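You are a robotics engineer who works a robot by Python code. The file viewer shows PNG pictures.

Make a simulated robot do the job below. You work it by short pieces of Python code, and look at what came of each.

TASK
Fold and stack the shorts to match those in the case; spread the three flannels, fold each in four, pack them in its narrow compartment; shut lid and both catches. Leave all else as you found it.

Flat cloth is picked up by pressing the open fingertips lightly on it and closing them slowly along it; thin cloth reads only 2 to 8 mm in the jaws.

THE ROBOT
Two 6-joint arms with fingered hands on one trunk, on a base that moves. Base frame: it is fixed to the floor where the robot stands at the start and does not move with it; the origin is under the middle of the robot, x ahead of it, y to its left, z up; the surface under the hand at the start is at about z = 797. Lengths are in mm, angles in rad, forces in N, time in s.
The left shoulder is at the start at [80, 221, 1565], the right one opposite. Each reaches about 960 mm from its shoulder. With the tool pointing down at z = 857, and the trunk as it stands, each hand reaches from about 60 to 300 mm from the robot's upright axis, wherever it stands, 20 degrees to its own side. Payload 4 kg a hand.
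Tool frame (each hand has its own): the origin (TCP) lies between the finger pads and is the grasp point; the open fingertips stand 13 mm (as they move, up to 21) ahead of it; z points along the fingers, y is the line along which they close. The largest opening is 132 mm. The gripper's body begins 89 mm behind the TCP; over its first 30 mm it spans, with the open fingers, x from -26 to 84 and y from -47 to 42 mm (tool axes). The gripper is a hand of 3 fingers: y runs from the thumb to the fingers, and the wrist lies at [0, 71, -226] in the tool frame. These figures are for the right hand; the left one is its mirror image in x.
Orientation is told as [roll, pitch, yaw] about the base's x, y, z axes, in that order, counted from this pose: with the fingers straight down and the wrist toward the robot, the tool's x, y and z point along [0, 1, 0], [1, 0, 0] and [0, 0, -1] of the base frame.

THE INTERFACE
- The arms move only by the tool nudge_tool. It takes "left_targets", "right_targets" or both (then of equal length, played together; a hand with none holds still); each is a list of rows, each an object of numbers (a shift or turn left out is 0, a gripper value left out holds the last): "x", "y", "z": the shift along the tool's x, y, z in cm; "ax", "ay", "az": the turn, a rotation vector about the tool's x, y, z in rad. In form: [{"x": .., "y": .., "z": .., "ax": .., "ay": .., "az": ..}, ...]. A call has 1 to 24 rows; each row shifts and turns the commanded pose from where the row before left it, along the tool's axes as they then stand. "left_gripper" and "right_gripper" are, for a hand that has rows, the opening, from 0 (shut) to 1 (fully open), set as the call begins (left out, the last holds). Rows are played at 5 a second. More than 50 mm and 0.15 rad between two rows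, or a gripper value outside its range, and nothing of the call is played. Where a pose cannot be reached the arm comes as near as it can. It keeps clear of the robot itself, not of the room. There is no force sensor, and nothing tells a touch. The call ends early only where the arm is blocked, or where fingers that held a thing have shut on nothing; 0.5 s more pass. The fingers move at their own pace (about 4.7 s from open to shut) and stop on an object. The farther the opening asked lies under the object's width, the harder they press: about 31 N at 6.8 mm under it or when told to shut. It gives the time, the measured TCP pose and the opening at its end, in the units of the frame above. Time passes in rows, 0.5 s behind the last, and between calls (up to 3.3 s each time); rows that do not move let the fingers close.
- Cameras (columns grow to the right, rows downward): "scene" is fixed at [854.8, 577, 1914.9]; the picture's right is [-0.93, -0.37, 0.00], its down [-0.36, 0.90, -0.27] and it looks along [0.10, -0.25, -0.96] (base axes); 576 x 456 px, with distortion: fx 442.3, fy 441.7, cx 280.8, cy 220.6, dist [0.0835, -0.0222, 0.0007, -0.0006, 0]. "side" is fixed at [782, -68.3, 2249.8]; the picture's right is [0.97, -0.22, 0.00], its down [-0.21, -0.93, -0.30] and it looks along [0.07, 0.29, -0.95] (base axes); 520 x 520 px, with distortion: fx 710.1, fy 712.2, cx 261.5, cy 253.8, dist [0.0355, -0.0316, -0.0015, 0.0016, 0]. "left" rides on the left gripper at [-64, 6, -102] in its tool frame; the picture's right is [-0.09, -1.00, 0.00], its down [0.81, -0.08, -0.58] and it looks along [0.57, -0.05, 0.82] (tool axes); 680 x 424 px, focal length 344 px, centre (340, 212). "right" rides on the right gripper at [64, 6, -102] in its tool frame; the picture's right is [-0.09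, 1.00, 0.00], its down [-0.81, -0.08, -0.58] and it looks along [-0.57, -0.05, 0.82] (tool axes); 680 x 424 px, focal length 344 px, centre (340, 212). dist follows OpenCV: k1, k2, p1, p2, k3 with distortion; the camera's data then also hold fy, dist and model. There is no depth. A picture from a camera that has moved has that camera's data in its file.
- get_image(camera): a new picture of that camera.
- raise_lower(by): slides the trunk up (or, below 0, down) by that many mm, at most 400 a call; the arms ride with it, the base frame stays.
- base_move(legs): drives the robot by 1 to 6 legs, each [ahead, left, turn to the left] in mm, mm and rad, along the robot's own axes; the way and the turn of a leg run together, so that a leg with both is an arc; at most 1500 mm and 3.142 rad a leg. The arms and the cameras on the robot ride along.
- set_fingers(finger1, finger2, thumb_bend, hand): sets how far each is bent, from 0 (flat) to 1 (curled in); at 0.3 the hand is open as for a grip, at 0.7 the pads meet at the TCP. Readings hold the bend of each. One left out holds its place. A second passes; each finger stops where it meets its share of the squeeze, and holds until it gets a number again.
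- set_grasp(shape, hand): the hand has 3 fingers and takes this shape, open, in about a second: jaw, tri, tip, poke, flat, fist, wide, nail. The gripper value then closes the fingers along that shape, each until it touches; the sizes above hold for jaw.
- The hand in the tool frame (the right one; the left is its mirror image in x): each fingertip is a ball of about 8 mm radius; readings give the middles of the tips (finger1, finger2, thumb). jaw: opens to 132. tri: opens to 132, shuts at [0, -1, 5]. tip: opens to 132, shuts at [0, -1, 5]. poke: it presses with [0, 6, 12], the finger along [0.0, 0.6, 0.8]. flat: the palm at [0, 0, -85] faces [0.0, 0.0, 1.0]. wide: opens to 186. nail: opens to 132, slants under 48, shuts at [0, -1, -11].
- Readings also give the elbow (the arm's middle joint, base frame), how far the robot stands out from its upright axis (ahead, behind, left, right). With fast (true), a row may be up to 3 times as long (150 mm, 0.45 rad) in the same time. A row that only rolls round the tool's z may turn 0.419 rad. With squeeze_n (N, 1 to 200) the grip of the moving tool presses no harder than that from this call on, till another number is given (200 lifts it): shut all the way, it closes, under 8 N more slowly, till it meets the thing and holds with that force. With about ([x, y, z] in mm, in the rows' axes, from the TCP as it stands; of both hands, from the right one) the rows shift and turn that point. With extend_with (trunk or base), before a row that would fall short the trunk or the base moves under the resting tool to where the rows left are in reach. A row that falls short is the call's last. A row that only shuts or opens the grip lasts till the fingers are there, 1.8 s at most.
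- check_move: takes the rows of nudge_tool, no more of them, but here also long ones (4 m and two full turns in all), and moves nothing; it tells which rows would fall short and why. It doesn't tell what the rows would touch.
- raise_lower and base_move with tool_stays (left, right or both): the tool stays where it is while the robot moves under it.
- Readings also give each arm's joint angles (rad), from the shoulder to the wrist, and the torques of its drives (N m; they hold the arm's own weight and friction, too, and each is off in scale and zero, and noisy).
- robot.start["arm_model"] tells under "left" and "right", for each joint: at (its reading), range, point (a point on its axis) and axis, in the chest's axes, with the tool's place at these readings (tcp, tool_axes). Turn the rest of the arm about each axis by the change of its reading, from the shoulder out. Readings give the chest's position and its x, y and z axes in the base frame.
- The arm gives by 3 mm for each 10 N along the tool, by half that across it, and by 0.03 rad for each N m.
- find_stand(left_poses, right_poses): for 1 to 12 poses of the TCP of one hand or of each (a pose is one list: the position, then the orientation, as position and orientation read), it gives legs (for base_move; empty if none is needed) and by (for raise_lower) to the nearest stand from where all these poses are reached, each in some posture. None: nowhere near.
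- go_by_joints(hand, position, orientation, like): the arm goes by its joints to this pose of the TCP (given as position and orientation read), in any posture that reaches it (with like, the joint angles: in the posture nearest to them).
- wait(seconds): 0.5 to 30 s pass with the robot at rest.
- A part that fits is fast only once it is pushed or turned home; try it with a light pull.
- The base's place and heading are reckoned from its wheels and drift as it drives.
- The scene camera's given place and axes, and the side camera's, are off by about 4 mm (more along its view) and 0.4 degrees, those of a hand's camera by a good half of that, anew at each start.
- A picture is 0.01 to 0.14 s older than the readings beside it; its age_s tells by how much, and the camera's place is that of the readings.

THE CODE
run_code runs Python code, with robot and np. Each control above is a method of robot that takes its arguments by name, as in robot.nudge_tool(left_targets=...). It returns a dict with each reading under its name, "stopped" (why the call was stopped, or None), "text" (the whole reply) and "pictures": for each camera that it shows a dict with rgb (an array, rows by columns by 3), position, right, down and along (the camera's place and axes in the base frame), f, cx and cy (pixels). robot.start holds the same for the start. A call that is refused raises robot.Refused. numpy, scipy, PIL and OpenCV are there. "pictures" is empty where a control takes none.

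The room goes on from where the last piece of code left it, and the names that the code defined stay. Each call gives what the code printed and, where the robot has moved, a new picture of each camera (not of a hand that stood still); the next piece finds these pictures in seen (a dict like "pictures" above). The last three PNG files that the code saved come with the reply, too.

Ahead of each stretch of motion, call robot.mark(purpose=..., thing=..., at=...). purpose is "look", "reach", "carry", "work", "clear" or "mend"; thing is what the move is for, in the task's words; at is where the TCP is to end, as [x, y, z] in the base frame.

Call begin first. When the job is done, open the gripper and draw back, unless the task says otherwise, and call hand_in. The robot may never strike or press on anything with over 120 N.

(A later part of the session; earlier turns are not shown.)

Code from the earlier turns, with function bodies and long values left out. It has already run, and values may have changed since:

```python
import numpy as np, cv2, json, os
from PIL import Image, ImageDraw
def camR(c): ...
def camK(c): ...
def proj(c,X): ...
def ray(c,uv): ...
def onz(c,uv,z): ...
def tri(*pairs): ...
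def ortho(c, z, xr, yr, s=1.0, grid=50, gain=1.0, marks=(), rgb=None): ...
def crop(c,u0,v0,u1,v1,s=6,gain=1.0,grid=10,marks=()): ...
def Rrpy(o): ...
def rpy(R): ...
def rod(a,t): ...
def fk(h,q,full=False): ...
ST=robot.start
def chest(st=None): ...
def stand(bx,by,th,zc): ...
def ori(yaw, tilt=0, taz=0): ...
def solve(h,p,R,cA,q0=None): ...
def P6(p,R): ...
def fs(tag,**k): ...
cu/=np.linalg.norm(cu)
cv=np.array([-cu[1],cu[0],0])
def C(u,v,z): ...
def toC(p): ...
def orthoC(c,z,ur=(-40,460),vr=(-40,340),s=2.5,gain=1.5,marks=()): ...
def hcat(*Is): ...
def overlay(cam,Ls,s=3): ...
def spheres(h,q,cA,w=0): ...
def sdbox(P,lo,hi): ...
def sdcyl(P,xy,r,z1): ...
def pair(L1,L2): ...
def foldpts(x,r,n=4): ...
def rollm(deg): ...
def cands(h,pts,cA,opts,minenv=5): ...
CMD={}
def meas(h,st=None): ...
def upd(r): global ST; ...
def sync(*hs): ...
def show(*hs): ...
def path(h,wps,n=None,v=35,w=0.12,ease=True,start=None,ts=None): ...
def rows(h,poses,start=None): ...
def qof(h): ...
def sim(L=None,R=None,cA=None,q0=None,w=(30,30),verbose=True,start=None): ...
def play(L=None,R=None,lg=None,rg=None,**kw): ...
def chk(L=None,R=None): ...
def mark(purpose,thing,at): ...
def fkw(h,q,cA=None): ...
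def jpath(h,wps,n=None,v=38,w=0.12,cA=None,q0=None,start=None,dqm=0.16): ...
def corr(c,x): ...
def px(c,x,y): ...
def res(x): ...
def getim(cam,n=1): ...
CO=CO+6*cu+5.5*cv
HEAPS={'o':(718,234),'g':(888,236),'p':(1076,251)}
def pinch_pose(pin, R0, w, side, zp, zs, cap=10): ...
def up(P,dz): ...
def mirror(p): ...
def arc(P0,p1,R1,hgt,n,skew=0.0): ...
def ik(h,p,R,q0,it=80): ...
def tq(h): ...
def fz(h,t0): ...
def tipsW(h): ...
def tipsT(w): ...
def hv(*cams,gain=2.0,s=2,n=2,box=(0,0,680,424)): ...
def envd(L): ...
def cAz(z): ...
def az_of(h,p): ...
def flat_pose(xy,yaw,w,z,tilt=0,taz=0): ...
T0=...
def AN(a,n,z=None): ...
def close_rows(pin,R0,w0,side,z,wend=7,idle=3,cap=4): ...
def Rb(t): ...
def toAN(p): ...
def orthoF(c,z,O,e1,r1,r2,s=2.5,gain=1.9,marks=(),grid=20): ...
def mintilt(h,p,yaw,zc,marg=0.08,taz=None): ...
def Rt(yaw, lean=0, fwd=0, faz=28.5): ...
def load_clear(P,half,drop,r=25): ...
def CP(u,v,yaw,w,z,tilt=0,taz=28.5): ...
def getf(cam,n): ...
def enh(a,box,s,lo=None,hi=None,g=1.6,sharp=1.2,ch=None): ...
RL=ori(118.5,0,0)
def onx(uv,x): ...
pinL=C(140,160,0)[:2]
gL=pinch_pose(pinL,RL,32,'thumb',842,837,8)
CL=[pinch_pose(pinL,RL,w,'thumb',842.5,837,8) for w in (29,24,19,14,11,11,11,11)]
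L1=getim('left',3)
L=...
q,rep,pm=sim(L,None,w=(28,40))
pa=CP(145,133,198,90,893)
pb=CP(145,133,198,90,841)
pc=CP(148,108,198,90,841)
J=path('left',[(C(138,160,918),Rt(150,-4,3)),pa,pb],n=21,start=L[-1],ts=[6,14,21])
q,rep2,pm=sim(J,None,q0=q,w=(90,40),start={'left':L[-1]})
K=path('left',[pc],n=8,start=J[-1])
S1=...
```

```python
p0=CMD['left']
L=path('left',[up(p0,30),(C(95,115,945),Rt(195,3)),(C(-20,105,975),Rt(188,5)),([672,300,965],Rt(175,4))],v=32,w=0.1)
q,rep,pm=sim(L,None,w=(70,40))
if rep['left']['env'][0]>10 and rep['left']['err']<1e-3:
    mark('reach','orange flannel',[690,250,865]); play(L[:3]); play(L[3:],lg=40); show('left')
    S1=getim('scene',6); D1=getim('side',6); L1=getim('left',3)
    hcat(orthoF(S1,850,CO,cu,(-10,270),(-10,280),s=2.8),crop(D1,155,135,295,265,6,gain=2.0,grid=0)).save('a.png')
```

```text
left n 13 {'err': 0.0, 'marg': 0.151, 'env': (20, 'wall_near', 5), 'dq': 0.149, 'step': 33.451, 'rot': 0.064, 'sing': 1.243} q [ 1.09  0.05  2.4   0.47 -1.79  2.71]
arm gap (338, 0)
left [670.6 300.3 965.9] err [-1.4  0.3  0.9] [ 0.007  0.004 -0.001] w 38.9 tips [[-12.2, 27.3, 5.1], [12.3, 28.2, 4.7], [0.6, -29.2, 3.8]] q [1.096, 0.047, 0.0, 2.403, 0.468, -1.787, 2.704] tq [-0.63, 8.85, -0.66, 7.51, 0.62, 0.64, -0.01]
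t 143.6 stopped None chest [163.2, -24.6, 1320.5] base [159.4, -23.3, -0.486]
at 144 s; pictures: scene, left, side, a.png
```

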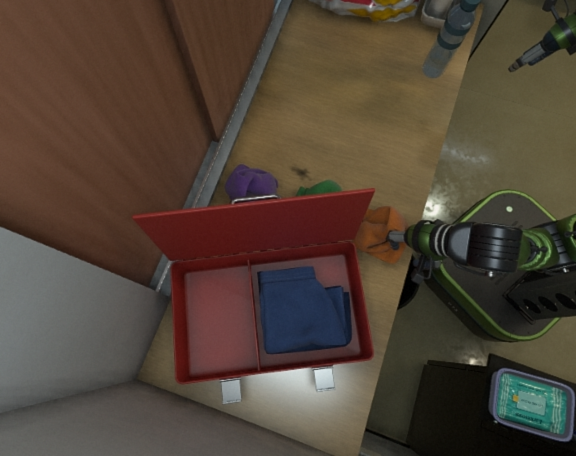

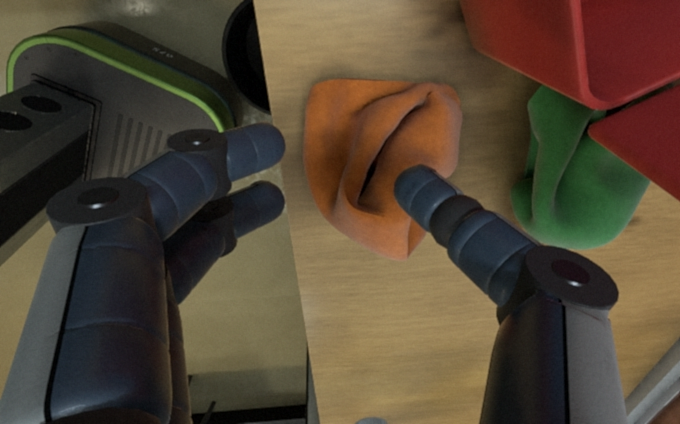

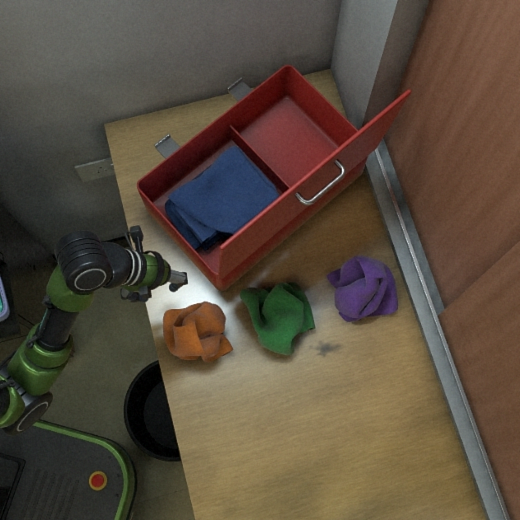

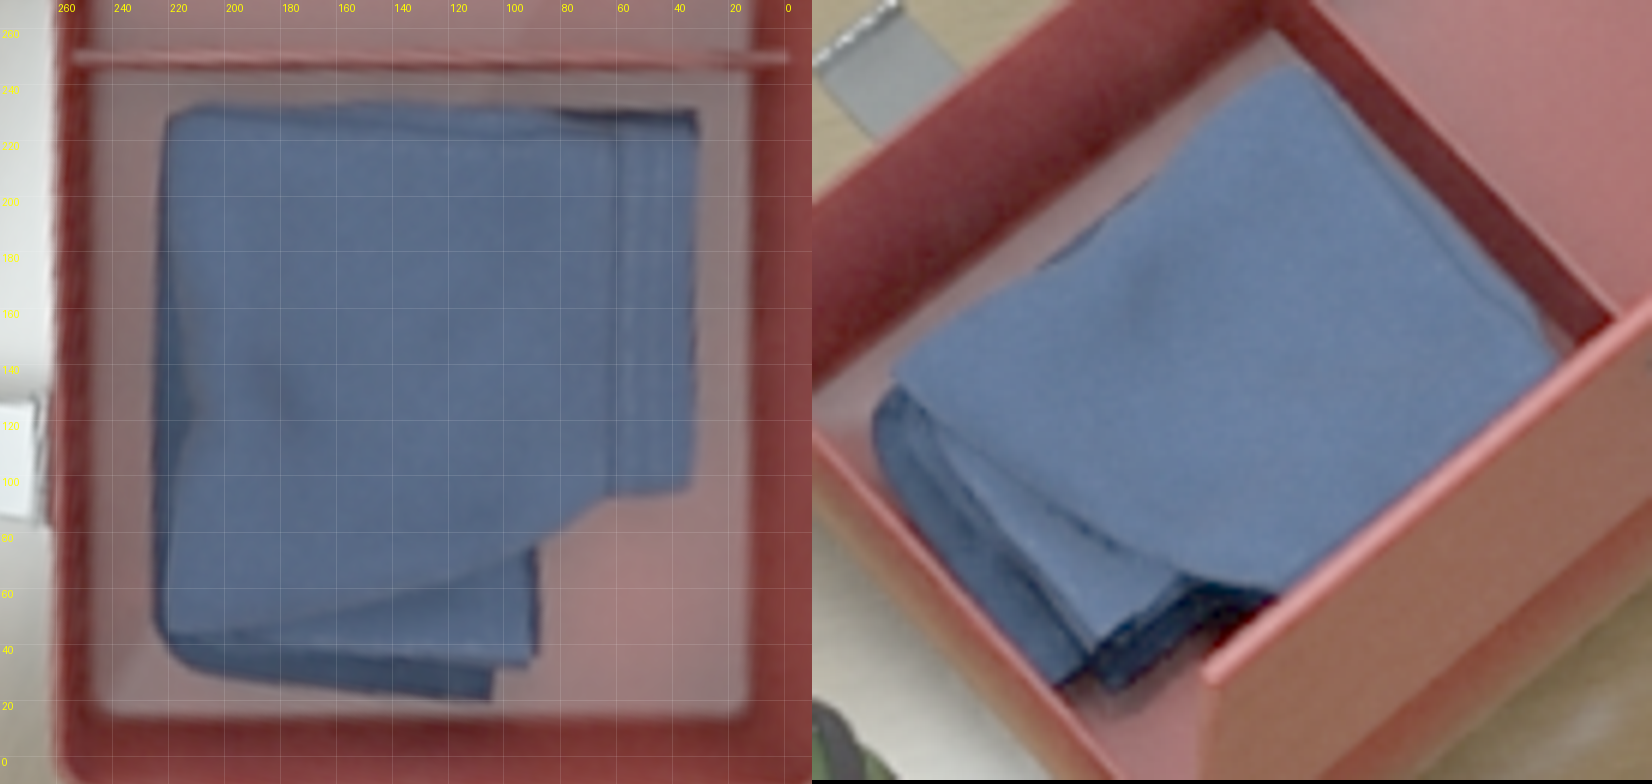

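```python
crop(L1,285,60,485,280,5,gain=1.6,grid=20).save('a.png')
hcat(crop(getim('side',12),155,292,245,372,10,gain=1.3),crop(getim('scene',12),345,198,418,270,11,gain=1.6)).save('b.png')
R1=getim('right',2)
```

```text
at 144 s; pictures: a.png, b.png
```

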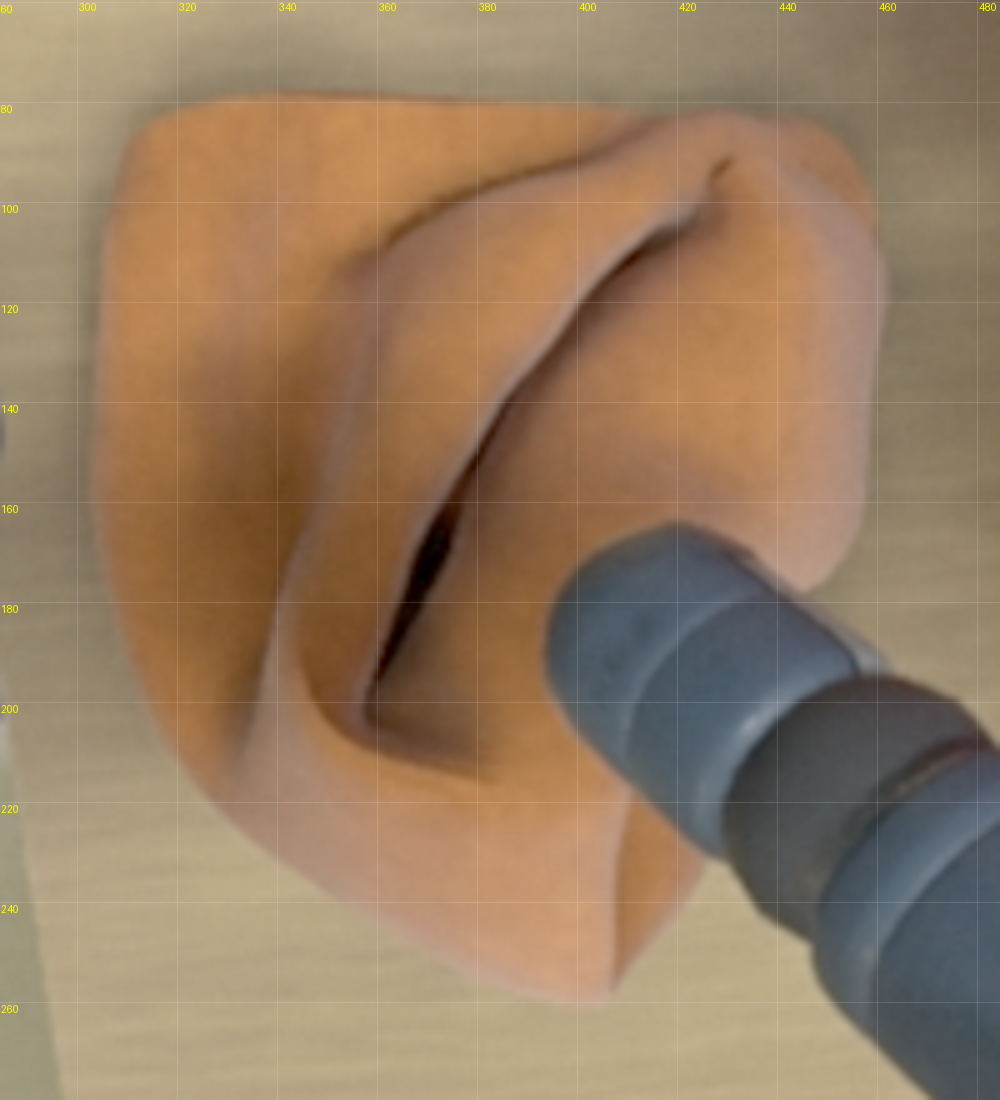

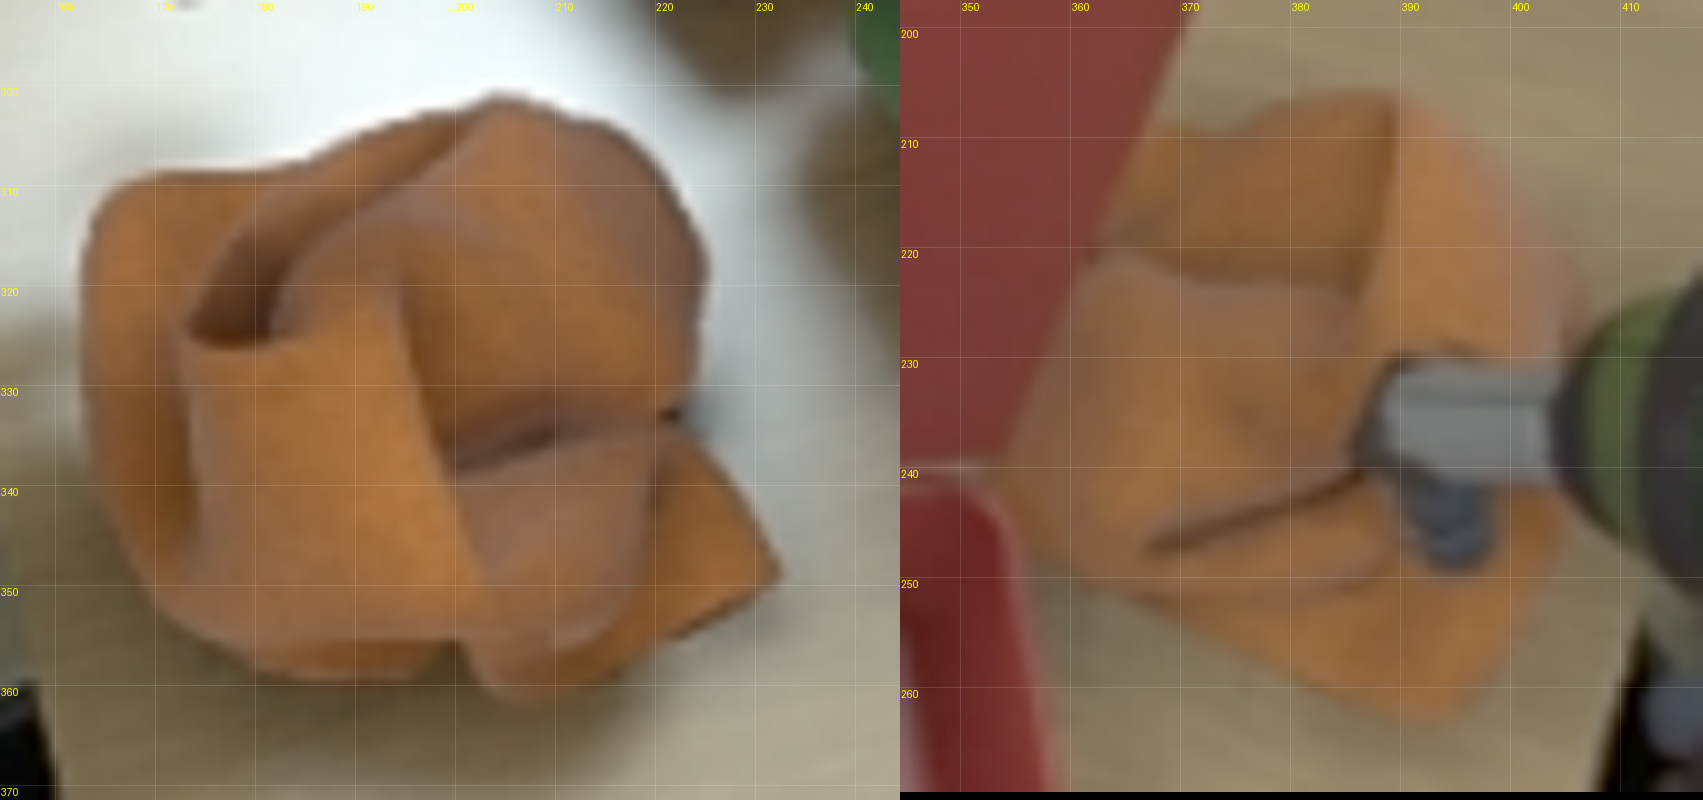

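```python
fs_=sorted(os.listdir('pics')); print(len(fs_),fs_[:12],fs_[-6:])
```

```text
948 ['000_left.json', '000_left.png', '000_right.json', '000_right.png', '000_scene.json', '000_scene.png', '000_side.json', '000_side.png', '001_left.json', '001_left.png', '001_right.json', '001_right.png'] ['428_scene.json', '428_scene.png', '429_right.json', '429_right.png', '430_right.json', '430_right.png']
at 144 s; pictures: none, as the robot has not moved
```

```python
def loadpic(n):
    j=json.load(open('pics/'+n+'.json')); c={k:(np.array(v) if isinstance(v,list) else v) for k,v in j.items()}; c['rgb']=np.array(Image.open('pics/'+n+'.png').convert('RGB')); return c
names=[f[:-4] for f in fs_ if f.endswith('.png') and ('left' in f or 'right' in f)]
last=None; U=[]
for n in names:
    c=loadpic(n); key=(n[4:],tuple(np.round(np.array(c['position'])/5)))
    if key not in [u[0] for u in U]: U.append((key,n,c))
for key,n,c in U:
    print(n,np.round(c['position']),[np.round(proj(c,[x,y,830])).astype(int).tolist() for x,y in HEAPS.values()])
```

```text
000_left [ 588.  291. 1027.] [[-11, -266], [-552, -336], [-1150, -351]]
000_right [ 675.  -74. 1151.] [[403, -1607], [1214, -1939], [2720, -2871]]
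062_left [ 672.  383. 1298.] [[409, 127], [516, 36], [654, -95]]
062_right [ 540.  181. 1311.] [[388, -110], [464, -339], [580, -743]]
065_left [ 9.340e+02 -1.000e+00  1.024e+03] [[-197, 270], [-276, -65], [-600, -1134]]
065_right [ 722. -119. 1037.] [[-150, 145], [-368, -193], [-932, -1010]]
075_left [1054.  158.  930.] [[83, 589], [65, 412], [-57, -179]]
075_right [821.  75. 932.] [[-43, 385], [-475, -212], [-10000, 61337]]
077_left [1054.  157.  924.] [[76, 601], [55, 424], [-85, -196]]
079_left [1058.  136.  924.] [[56, 584], [23, 409], [-148, -189]]
079_right [821.  64. 927.] [[-112, 415], [-683, -247], [-10000, 8283]]
085_left [1055.  106.  988.] [[81, 478], [64, 307], [-13, -100]]
087_right [818.  43. 965.] [[-51, 349], [-370, -104], [-2435, -2814]]
099_left [1071.  144.  914.] [[71, 489], [23, 364], [-348, -363]]
099_right [817.  43. 966.] [[-51, 348], [-368, -106], [-2391, -2776]]
101_left [1077.  121.  913.] [[52, 478], [-10, 352], [-429, -337]]
103_left [1046. -176.  979.] [[-529, 722], [-816, 472], [-1627, -160]]
103_right [ 792. -162.  971.] [[-209, 505], [-440, 256], [-834, -137]]
121_left [1031. -233. 1014.] [[-635, 682], [-943, 420], [-1773, -207]]
121_right [ 731. -160. 1020.] [[-344, 483], [-562, 193], [-899, -205]]
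135_left [ 993. -217. 1014.] [[-527, 574], [-808, 308], [-1571, -341]]
149_left [ 953. -101.  914.] [[-10652, -3679], [-10000, 1706], [-10000, 1099]]
149_right [ 581. -287. 1045.] [[-87, 296], [-248, 171], [-470, 9]]
158_left [939. -90. 915.] [[-1684, -101], [-10000, 4287], [-10000, 1176]]
169_left [831.  53. 986.] [[-222, -10], [-643, -1343], [-10000, 2465]]
173_left [789.  82. 915.] [[-1263, -912], [-10000, 2198], [-10000, 1139]]
175_left [807.  65. 914.] [[-1155, -774], [-10000, 2358], [-10000, 1114]]
190_left [813.  58. 974.] [[-345, -369], [-689, -4828], [-10000, 1917]]
201_left [ 989. -121.  986.] [[-490, -264], [-913, -1208], [-10000, 4773]]
211_left [1036. -170.  994.] [[-2748, -775], [-10000, 28315], [-10000, 1899]]
221_left [899. -65. 916.] [[-10000, 15356], [-10000, 1421], [-10000, 1052]]
227_left [907. -75. 914.] [[-10000, 1340], [-10000, 1057], [-10000, 965]]
238_right [ 582. -287. 1185.] [[42, 236], [-64, 141], [-204, 26]]
240_left [ 916.  -84. 1131.] [[-622, -378], [-704, -1130], [-1708, -6850]]
243_left [ 876.  524. 1210.] [[352, 264], [440, 179], [553, 57]]
266_left [868. 580. 950.] [[549, 404], [749, 282], [1198, -7]]
266_right [ 581. -288. 1075.] [[-52, 280], [-197, 163], [-395, 14]]
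278_left [ 848.  555. 1069.] [[504, 351], [675, 253], [997, 52]]
278_right [ 582. -286. 1075.] [[-52, 281], [-197, 164], [-396, 14]]
293_left [ 788.  593. 1024.] [[105, 338], [273, 384], [425, 421]]
354_left [827. 559. 957.] [[58, 398], [277, 434], [477, 462]]
362_left [ 804.  592. 1015.] [[316, 394], [481, 378], [689, 351]]
367_left [869. 586. 956.] [[568, 418], [790, 304], [1334, 10]]
374_left [866. 579. 963.] [[635, 479], [985, 403], [2571, 22]]
386_left [838. 540. 958.] [[16, 377], [251, 424], [460, 459]]
401_left [ 664.  365. 1066.] [[389, 173], [596, 166], [824, 143]]
at 144 s; pictures: none, as the robot has not moved
```

```python
PC={n:c for _,n,c in U}
a=crop(PC['075_right'],0,170,130,424,3,gain=2.2,grid=20); b=crop(PC['087_right'],0,160,130,424,3,gain=2.2,grid=20); c_=crop(PC['238_right'],0,160,130,300,5,gain=2,grid=20); d=crop(PC['099_right'],0,160,130,424,3,gain=2.2,grid=20)
hcat(a,b,c_).save('a.png')
crop(PC['062_left'],330,30,590,190,6,gain=1.6,grid=20).save('b.png')
```

```text
at 144 s; pictures: a.png, b.png
```

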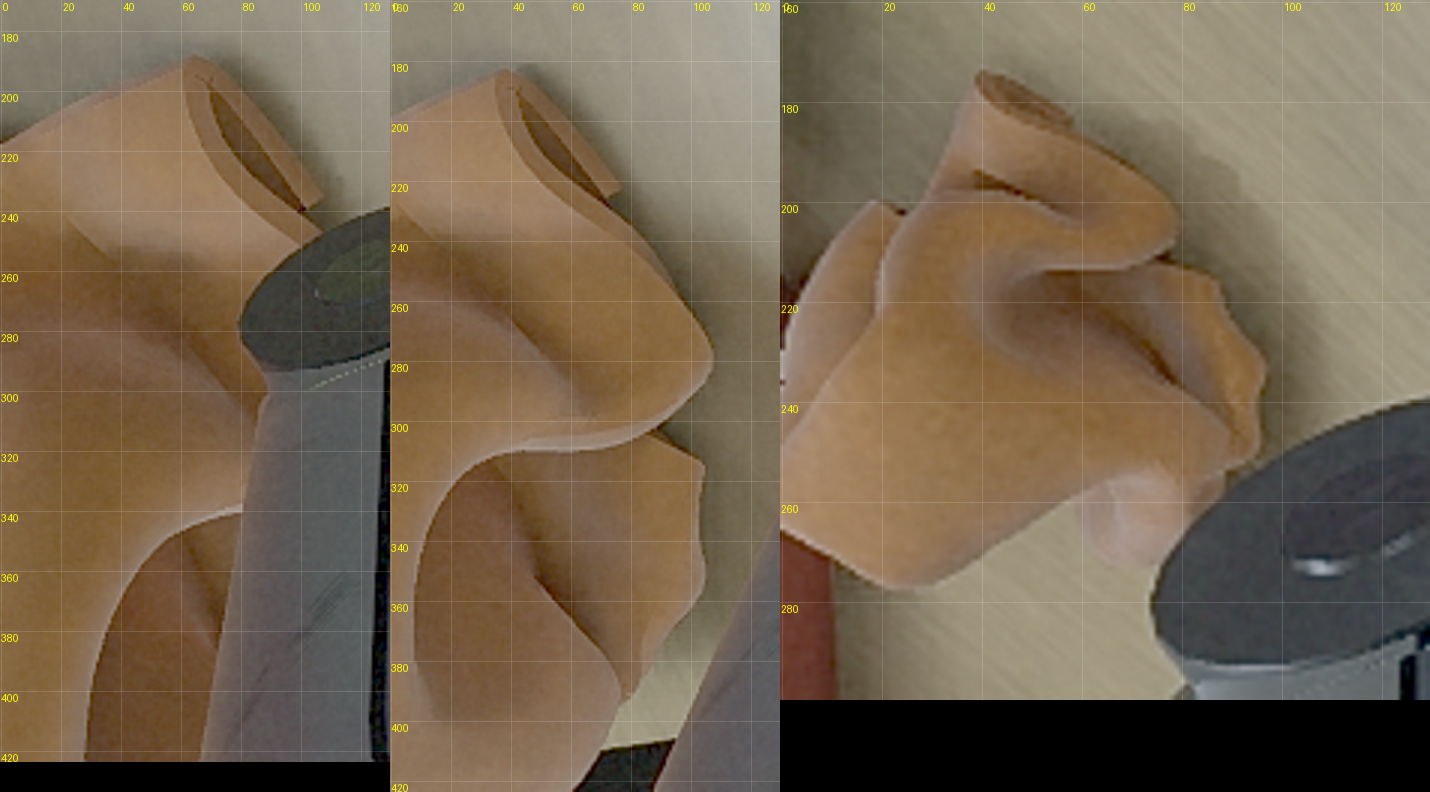

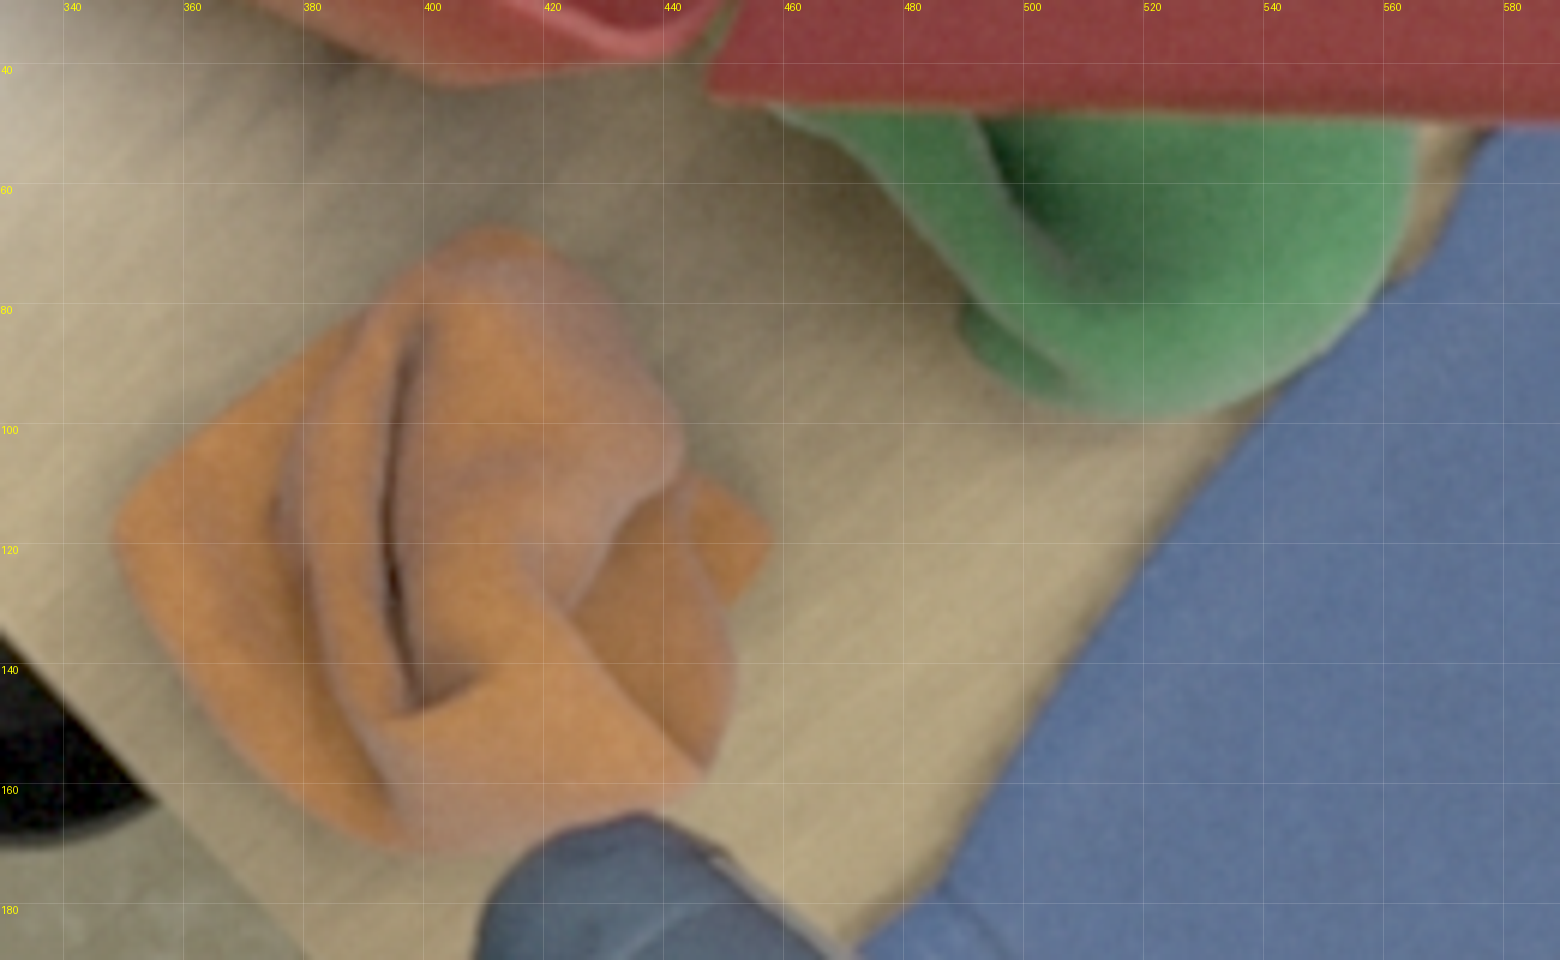

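```python
D1=getim('side',8)
for nm,prs in (('fold tip',((PC['075_right'],(65,189)),(PC['087_right'],(38,183)),(D1,(232.5,349)),(PC['238_right'],(39,174)))),
               ('corner',((PC['075_right'],(106,235)),(PC['087_right'],(76,223)),(PC['238_right'],(58,184)))),
               ('lobe',((PC['087_right'],(107,280)),(D1,(207,361)),(PC['238_right'],(79,204)))),
               ('dome top',((L1,(407,258)),(D1,(201,353)),(PC['062_left'],(447,158))))):
    print(nm,tri(*prs))
hcat(ortho(D1,806,(640,830),(140,320),4.5,grid=20,gain=1.3),ortho(PC['087_right'],806,(640,830),(140,320),4.5,grid=20,gain=2.2)).save('a.png')
```

```text
fold tip (array([784.5, 190.3, 795.5]), [0.8, 0.8, 1.4, 1.4])
corner (array([760.5, 182.4, 792.5]), [0.3, 0.4, 0.5])
lobe (array([724.6, 180.1, 792.7]), [1.5, 2.9, 3.1])
dome top (array([726.3, 183.9, 875.9]), [2.3, 3.7, 2.0])
at 144 s; pictures: a.png
```

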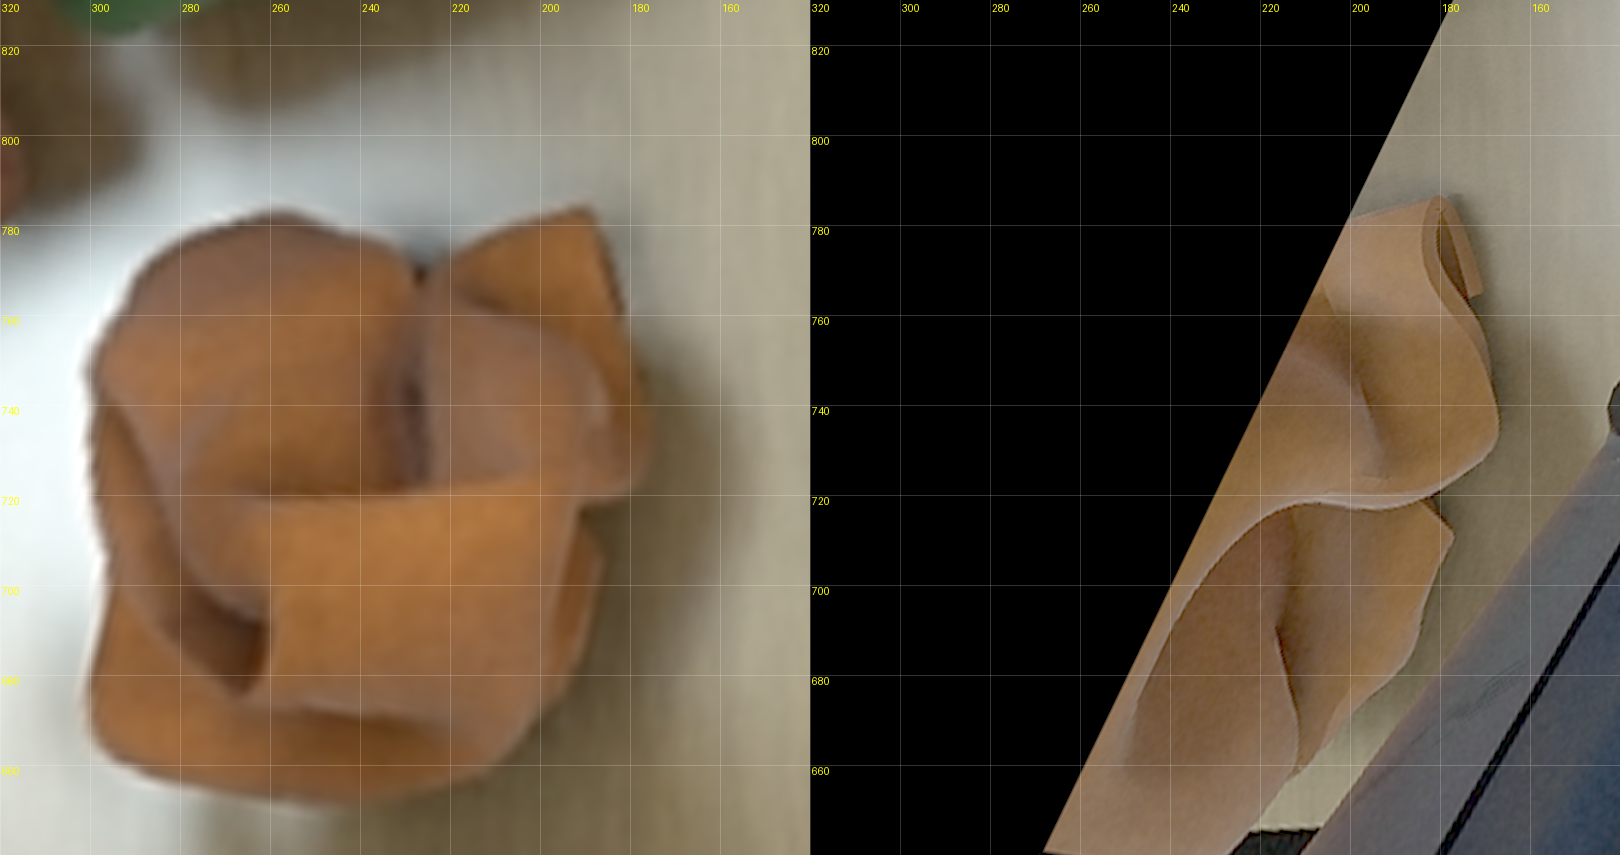

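```python
HEAPS.pop('o',None); sync('left')
pinL=np.array([755,197.]); RL=ori(175,0,0)
gL=pinch_pose(pinL,RL,28,'fingers',800.5,797.5,6)
L=path('left',[([725,215,945],ori(174,0,0)),(gL[0]+[10,-3,55],RL),gL],n=14,ts=[5,9,14]); q,rep,pm=sim(L,None,w=(30,40))
if rep['left']['env'][0]>8 and rep['left']['err']<1e-3:
    mark('reach','orange flannel',gL[0]); play(L,lg=28); show('left'); print((tipsW('left')-[0,0,8]).round(1).tolist())
```

```text
left n 14 {'err': 0.0, 'marg': 0.083, 'env': (-3, 'heapg', 11), 'dq': 0.1, 'step': 35.498, 'rot': 0.024, 'sing': 1.382} q [ 0.65  0.09  1.87  0.14 -1.38  2.9 ]
arm gap (320, 7)
at 144 s; pictures: none, as the robot has not moved
```

```python
mark('reach','orange flannel',gL[0]); play(L,lg=28); show('left'); print((tipsW('left')-[0,0,8]).round(1).tolist())
```

```text
left [778.6 193.5 814. ] err [ 0.9 -1.5  2.3] [-0.005 -0.003  0.   ] w 28.1 tips [[-12.8, 21.1, 5.8], [12.0, 21.2, 4.1], [-0.6, -23.1, 4.1]] q [0.653, 0.086, 0.0, 1.88, 0.148, -1.384, 2.906] tq [-0.33, 9.16, -0.64, 6.86, 0.12, 0.07, -0.03]
t 146.8 stopped None chest [163.1, -25.2, 1320.6] base [159.4, -23.3, -0.486]
[[758.2, 208.1, 802.3], [756.1, 183.4, 804.1], [801.1, 192.1, 799.6]]
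at 147 s; pictures: scene, left, side
```

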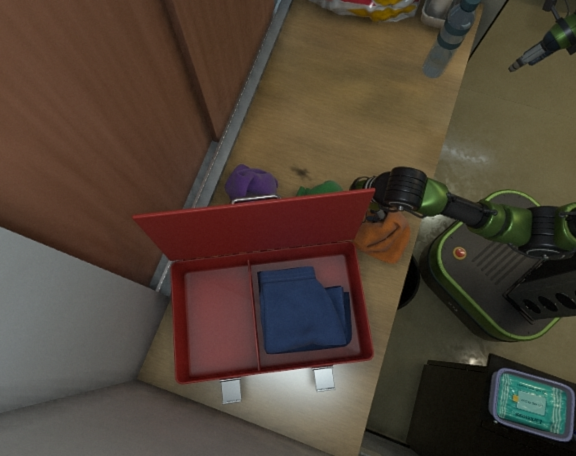

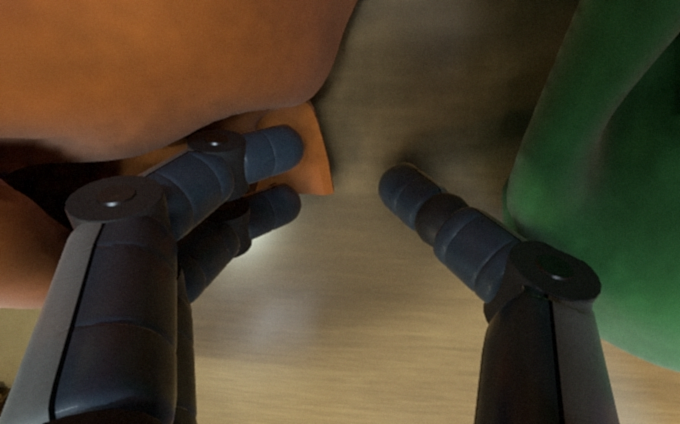

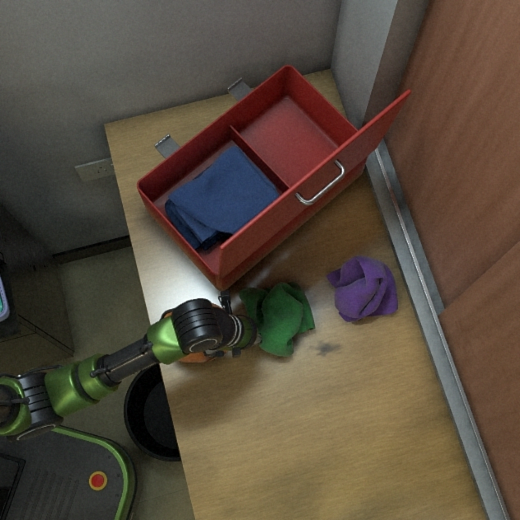

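```python
L1=getim('left',3)
print(onz(L1,(333,194),801),onz(L1,(312,103),803),onz(L1,(298,192),803))
ortho(L1,803,(720,830),(150,260),7,grid=10,gain=2,marks=tipsW('left')).save('a.png')
```

```text
[774.6717411  186.79822239 801.        ] [768.20339542 222.71725671 803.        ] [761.26293404 188.02474262 803.        ]
at 147 s; pictures: a.png
```

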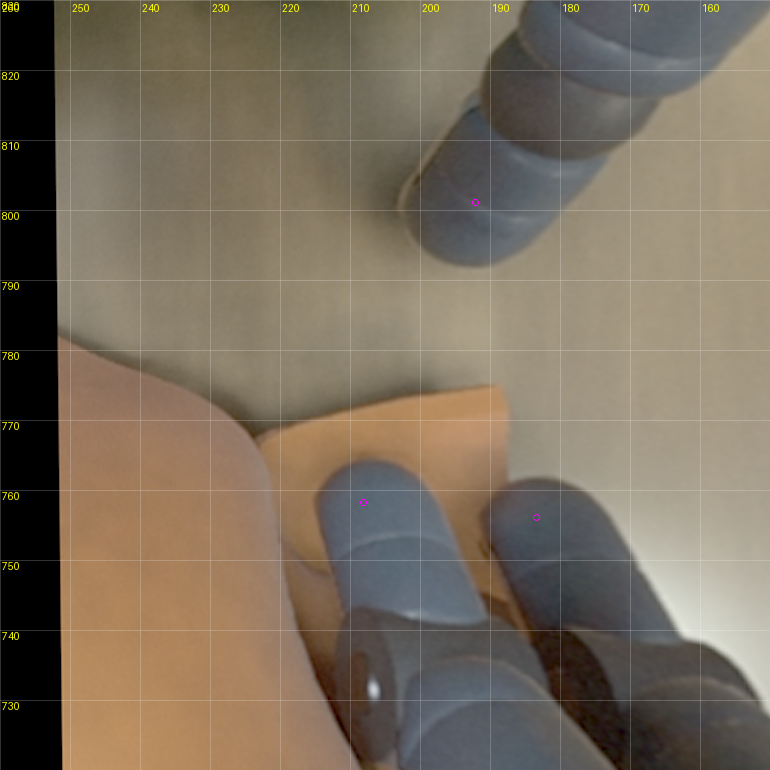

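```python
CL=[pinch_pose(pinL+[0,2.5],RL,w,'fingers',800,797.5,7) for w in (25,20,15,10,6,6,6,6)]
mark('work','orange flannel',CL[-1][0]); play(CL,lg=0); show('left'); print((tipsW('left')-[0,0,8]).round(1).tolist())
crop(getim('left',2),200,40,480,300,4,gain=2,grid=0).save('a.png')
```

```text
left [768.4 197.2 814.9] err [ 1.5 -1.3  3.4] [-0.008 -0.009  0.002] w 0.0 tips [[-11.1, 8.8, 5.2], [12.0, -0.8, 2.3], [-0.2, -2.9, 2.3]] q [0.665, 0.07, 0.0, 1.902, 0.154, -1.405, 2.899] tq [-0.37, 7.75, -0.78, 6.83, 0.21, 0.41, -0.07]
t 149.0 stopped None chest [162.9, -25.2, 1320.5] base [159.4, -23.3, -0.486]
[[760.0, 209.0, 802.6], [767.9, 185.2, 804.6], [771.0, 197.2, 804.3]]
at 149 s; pictures: scene, left, side, a.png
```

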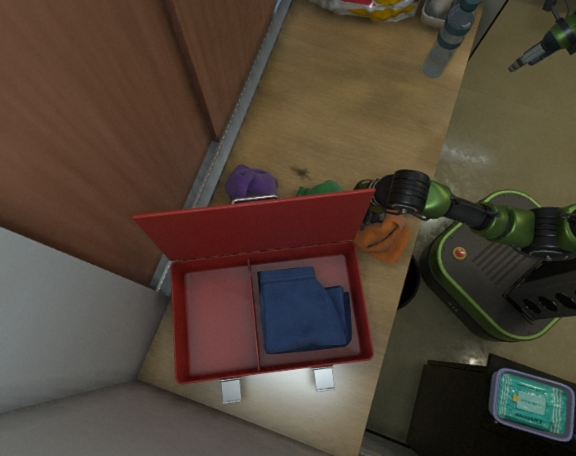

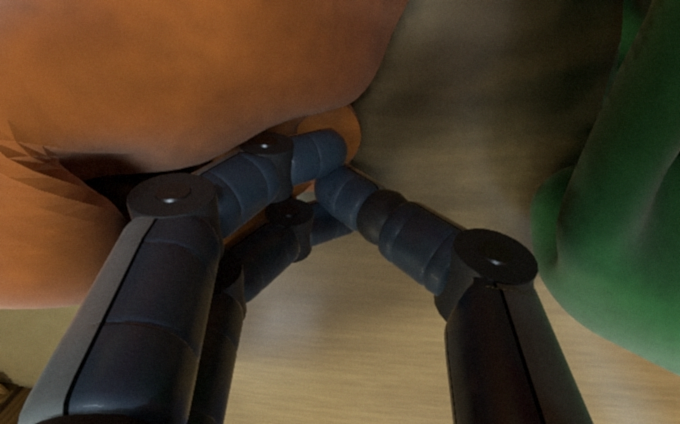

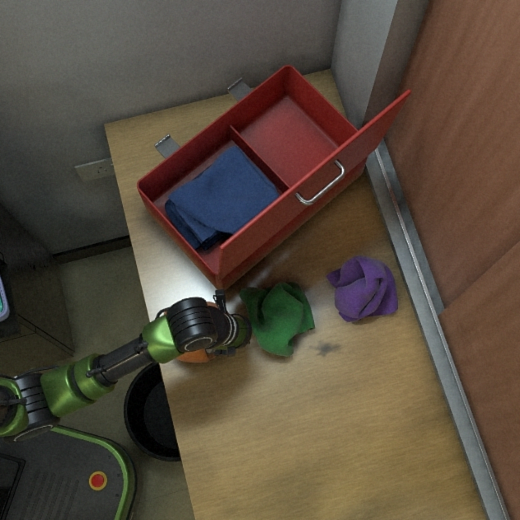

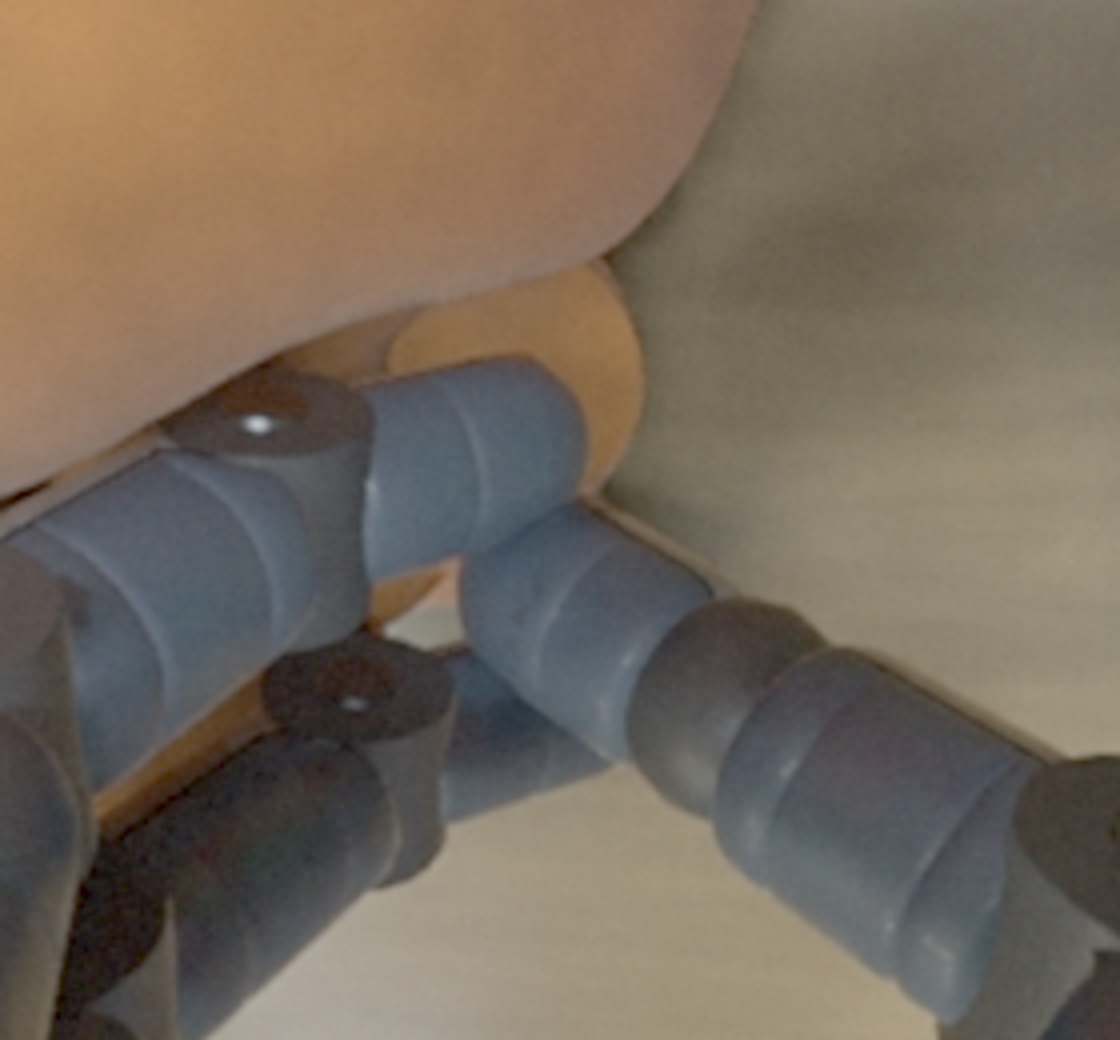

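```python
L=path('left',[(CMD['left'][0]+[8,-14,45],CMD['left'][1])],n=5)
play(L); show('left')
```

```text
left [775.5 183.3 856.8] err [ 0.6 -1.2  0.3] [-0.01  -0.008  0.001] w 0.0 tips [[-12.0, 1.3, 3.4], [11.8, -3.2, 2.0], [-0.1, 1.9, -0.1]] q [0.628, 0.12, 0.0, 1.972, 0.133, -1.518, 2.948] tq [0.18, 12.01, -0.6, 8.41, 0.46, 0.47, -0.01]
t 150.8 stopped None chest [163.6, -24.9, 1320.5] base [159.3, -23.3, -0.486]
at 151 s; pictures: scene, left, side
```

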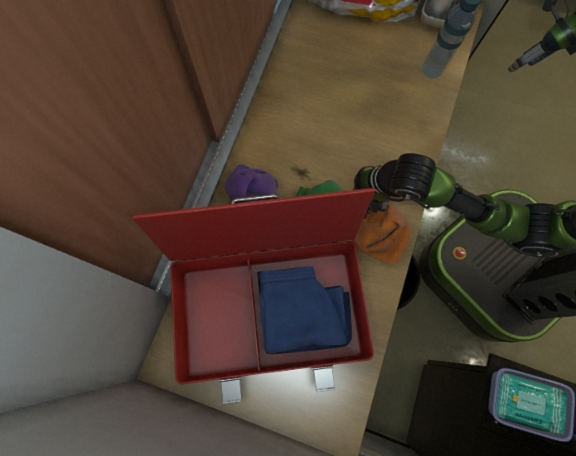

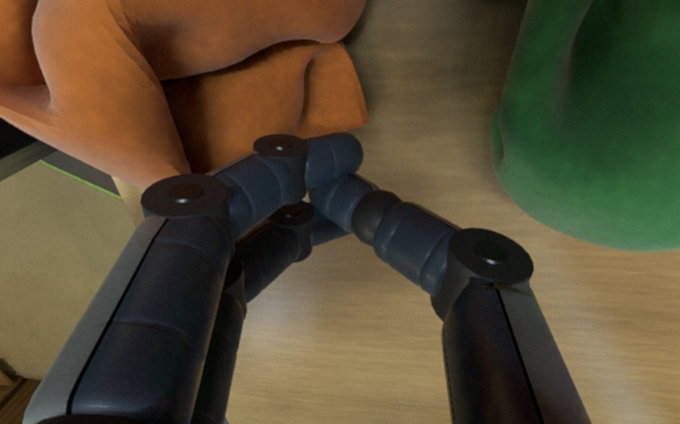

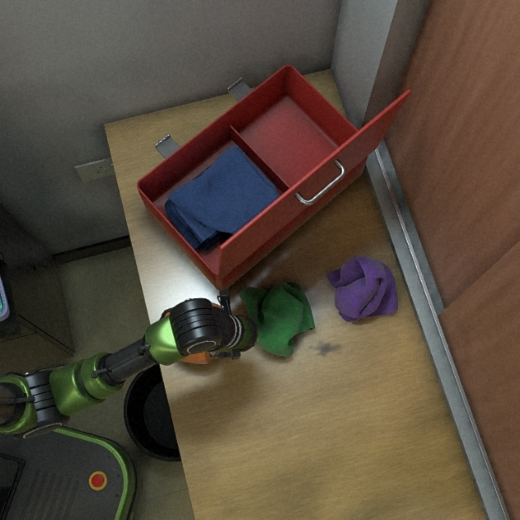

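```python
L=path('left',[([765,190,905],ori(174,0,0)),([712,200,912],ori(176,0,0))],n=9)
q,rep,pm=sim(L,None,w=(44,40))
mark('mend','orange flannel',[708,200,850]); play(L,lg=44); show('left')
L1=getim('left',3); S1=getim('scene',6); D1=getim('side',6)
hcat(crop(L1,200,0,520,300,3,gain=1.7,grid=20),crop(S1,345,198,418,270,11,gain=1.6)).save('a.png')
```

```text
left n 9 {'err': 0.0, 'marg': 0.059, 'env': (22, 'heapg', 0), 'dq': 0.054, 'step': 16.426, 'rot': 0.036, 'sing': 1.538} q [ 0.72 -0.02  2.3   0.19 -1.61  2.91]
arm gap (318, 0)
left [712.9 199.3 912.7] err [ 0.9 -0.7  0.7] [-0.01  -0.001  0.   ] w 43.2 tips [[-12.6, 30.2, 5.5], [11.5, 31.5, 6.7], [0.5, -31.2, 4.0]] q [0.724, -0.023, 0.0, 2.302, 0.204, -1.604, 2.916] tq [0.13, 8.29, -1.09, 8.34, 0.44, 0.63, -0.05]
t 153.0 stopped None chest [163.2, -24.8, 1320.5] base [159.4, -23.3, -0.486]
at 153 s; pictures: scene, left, side, a.png
```

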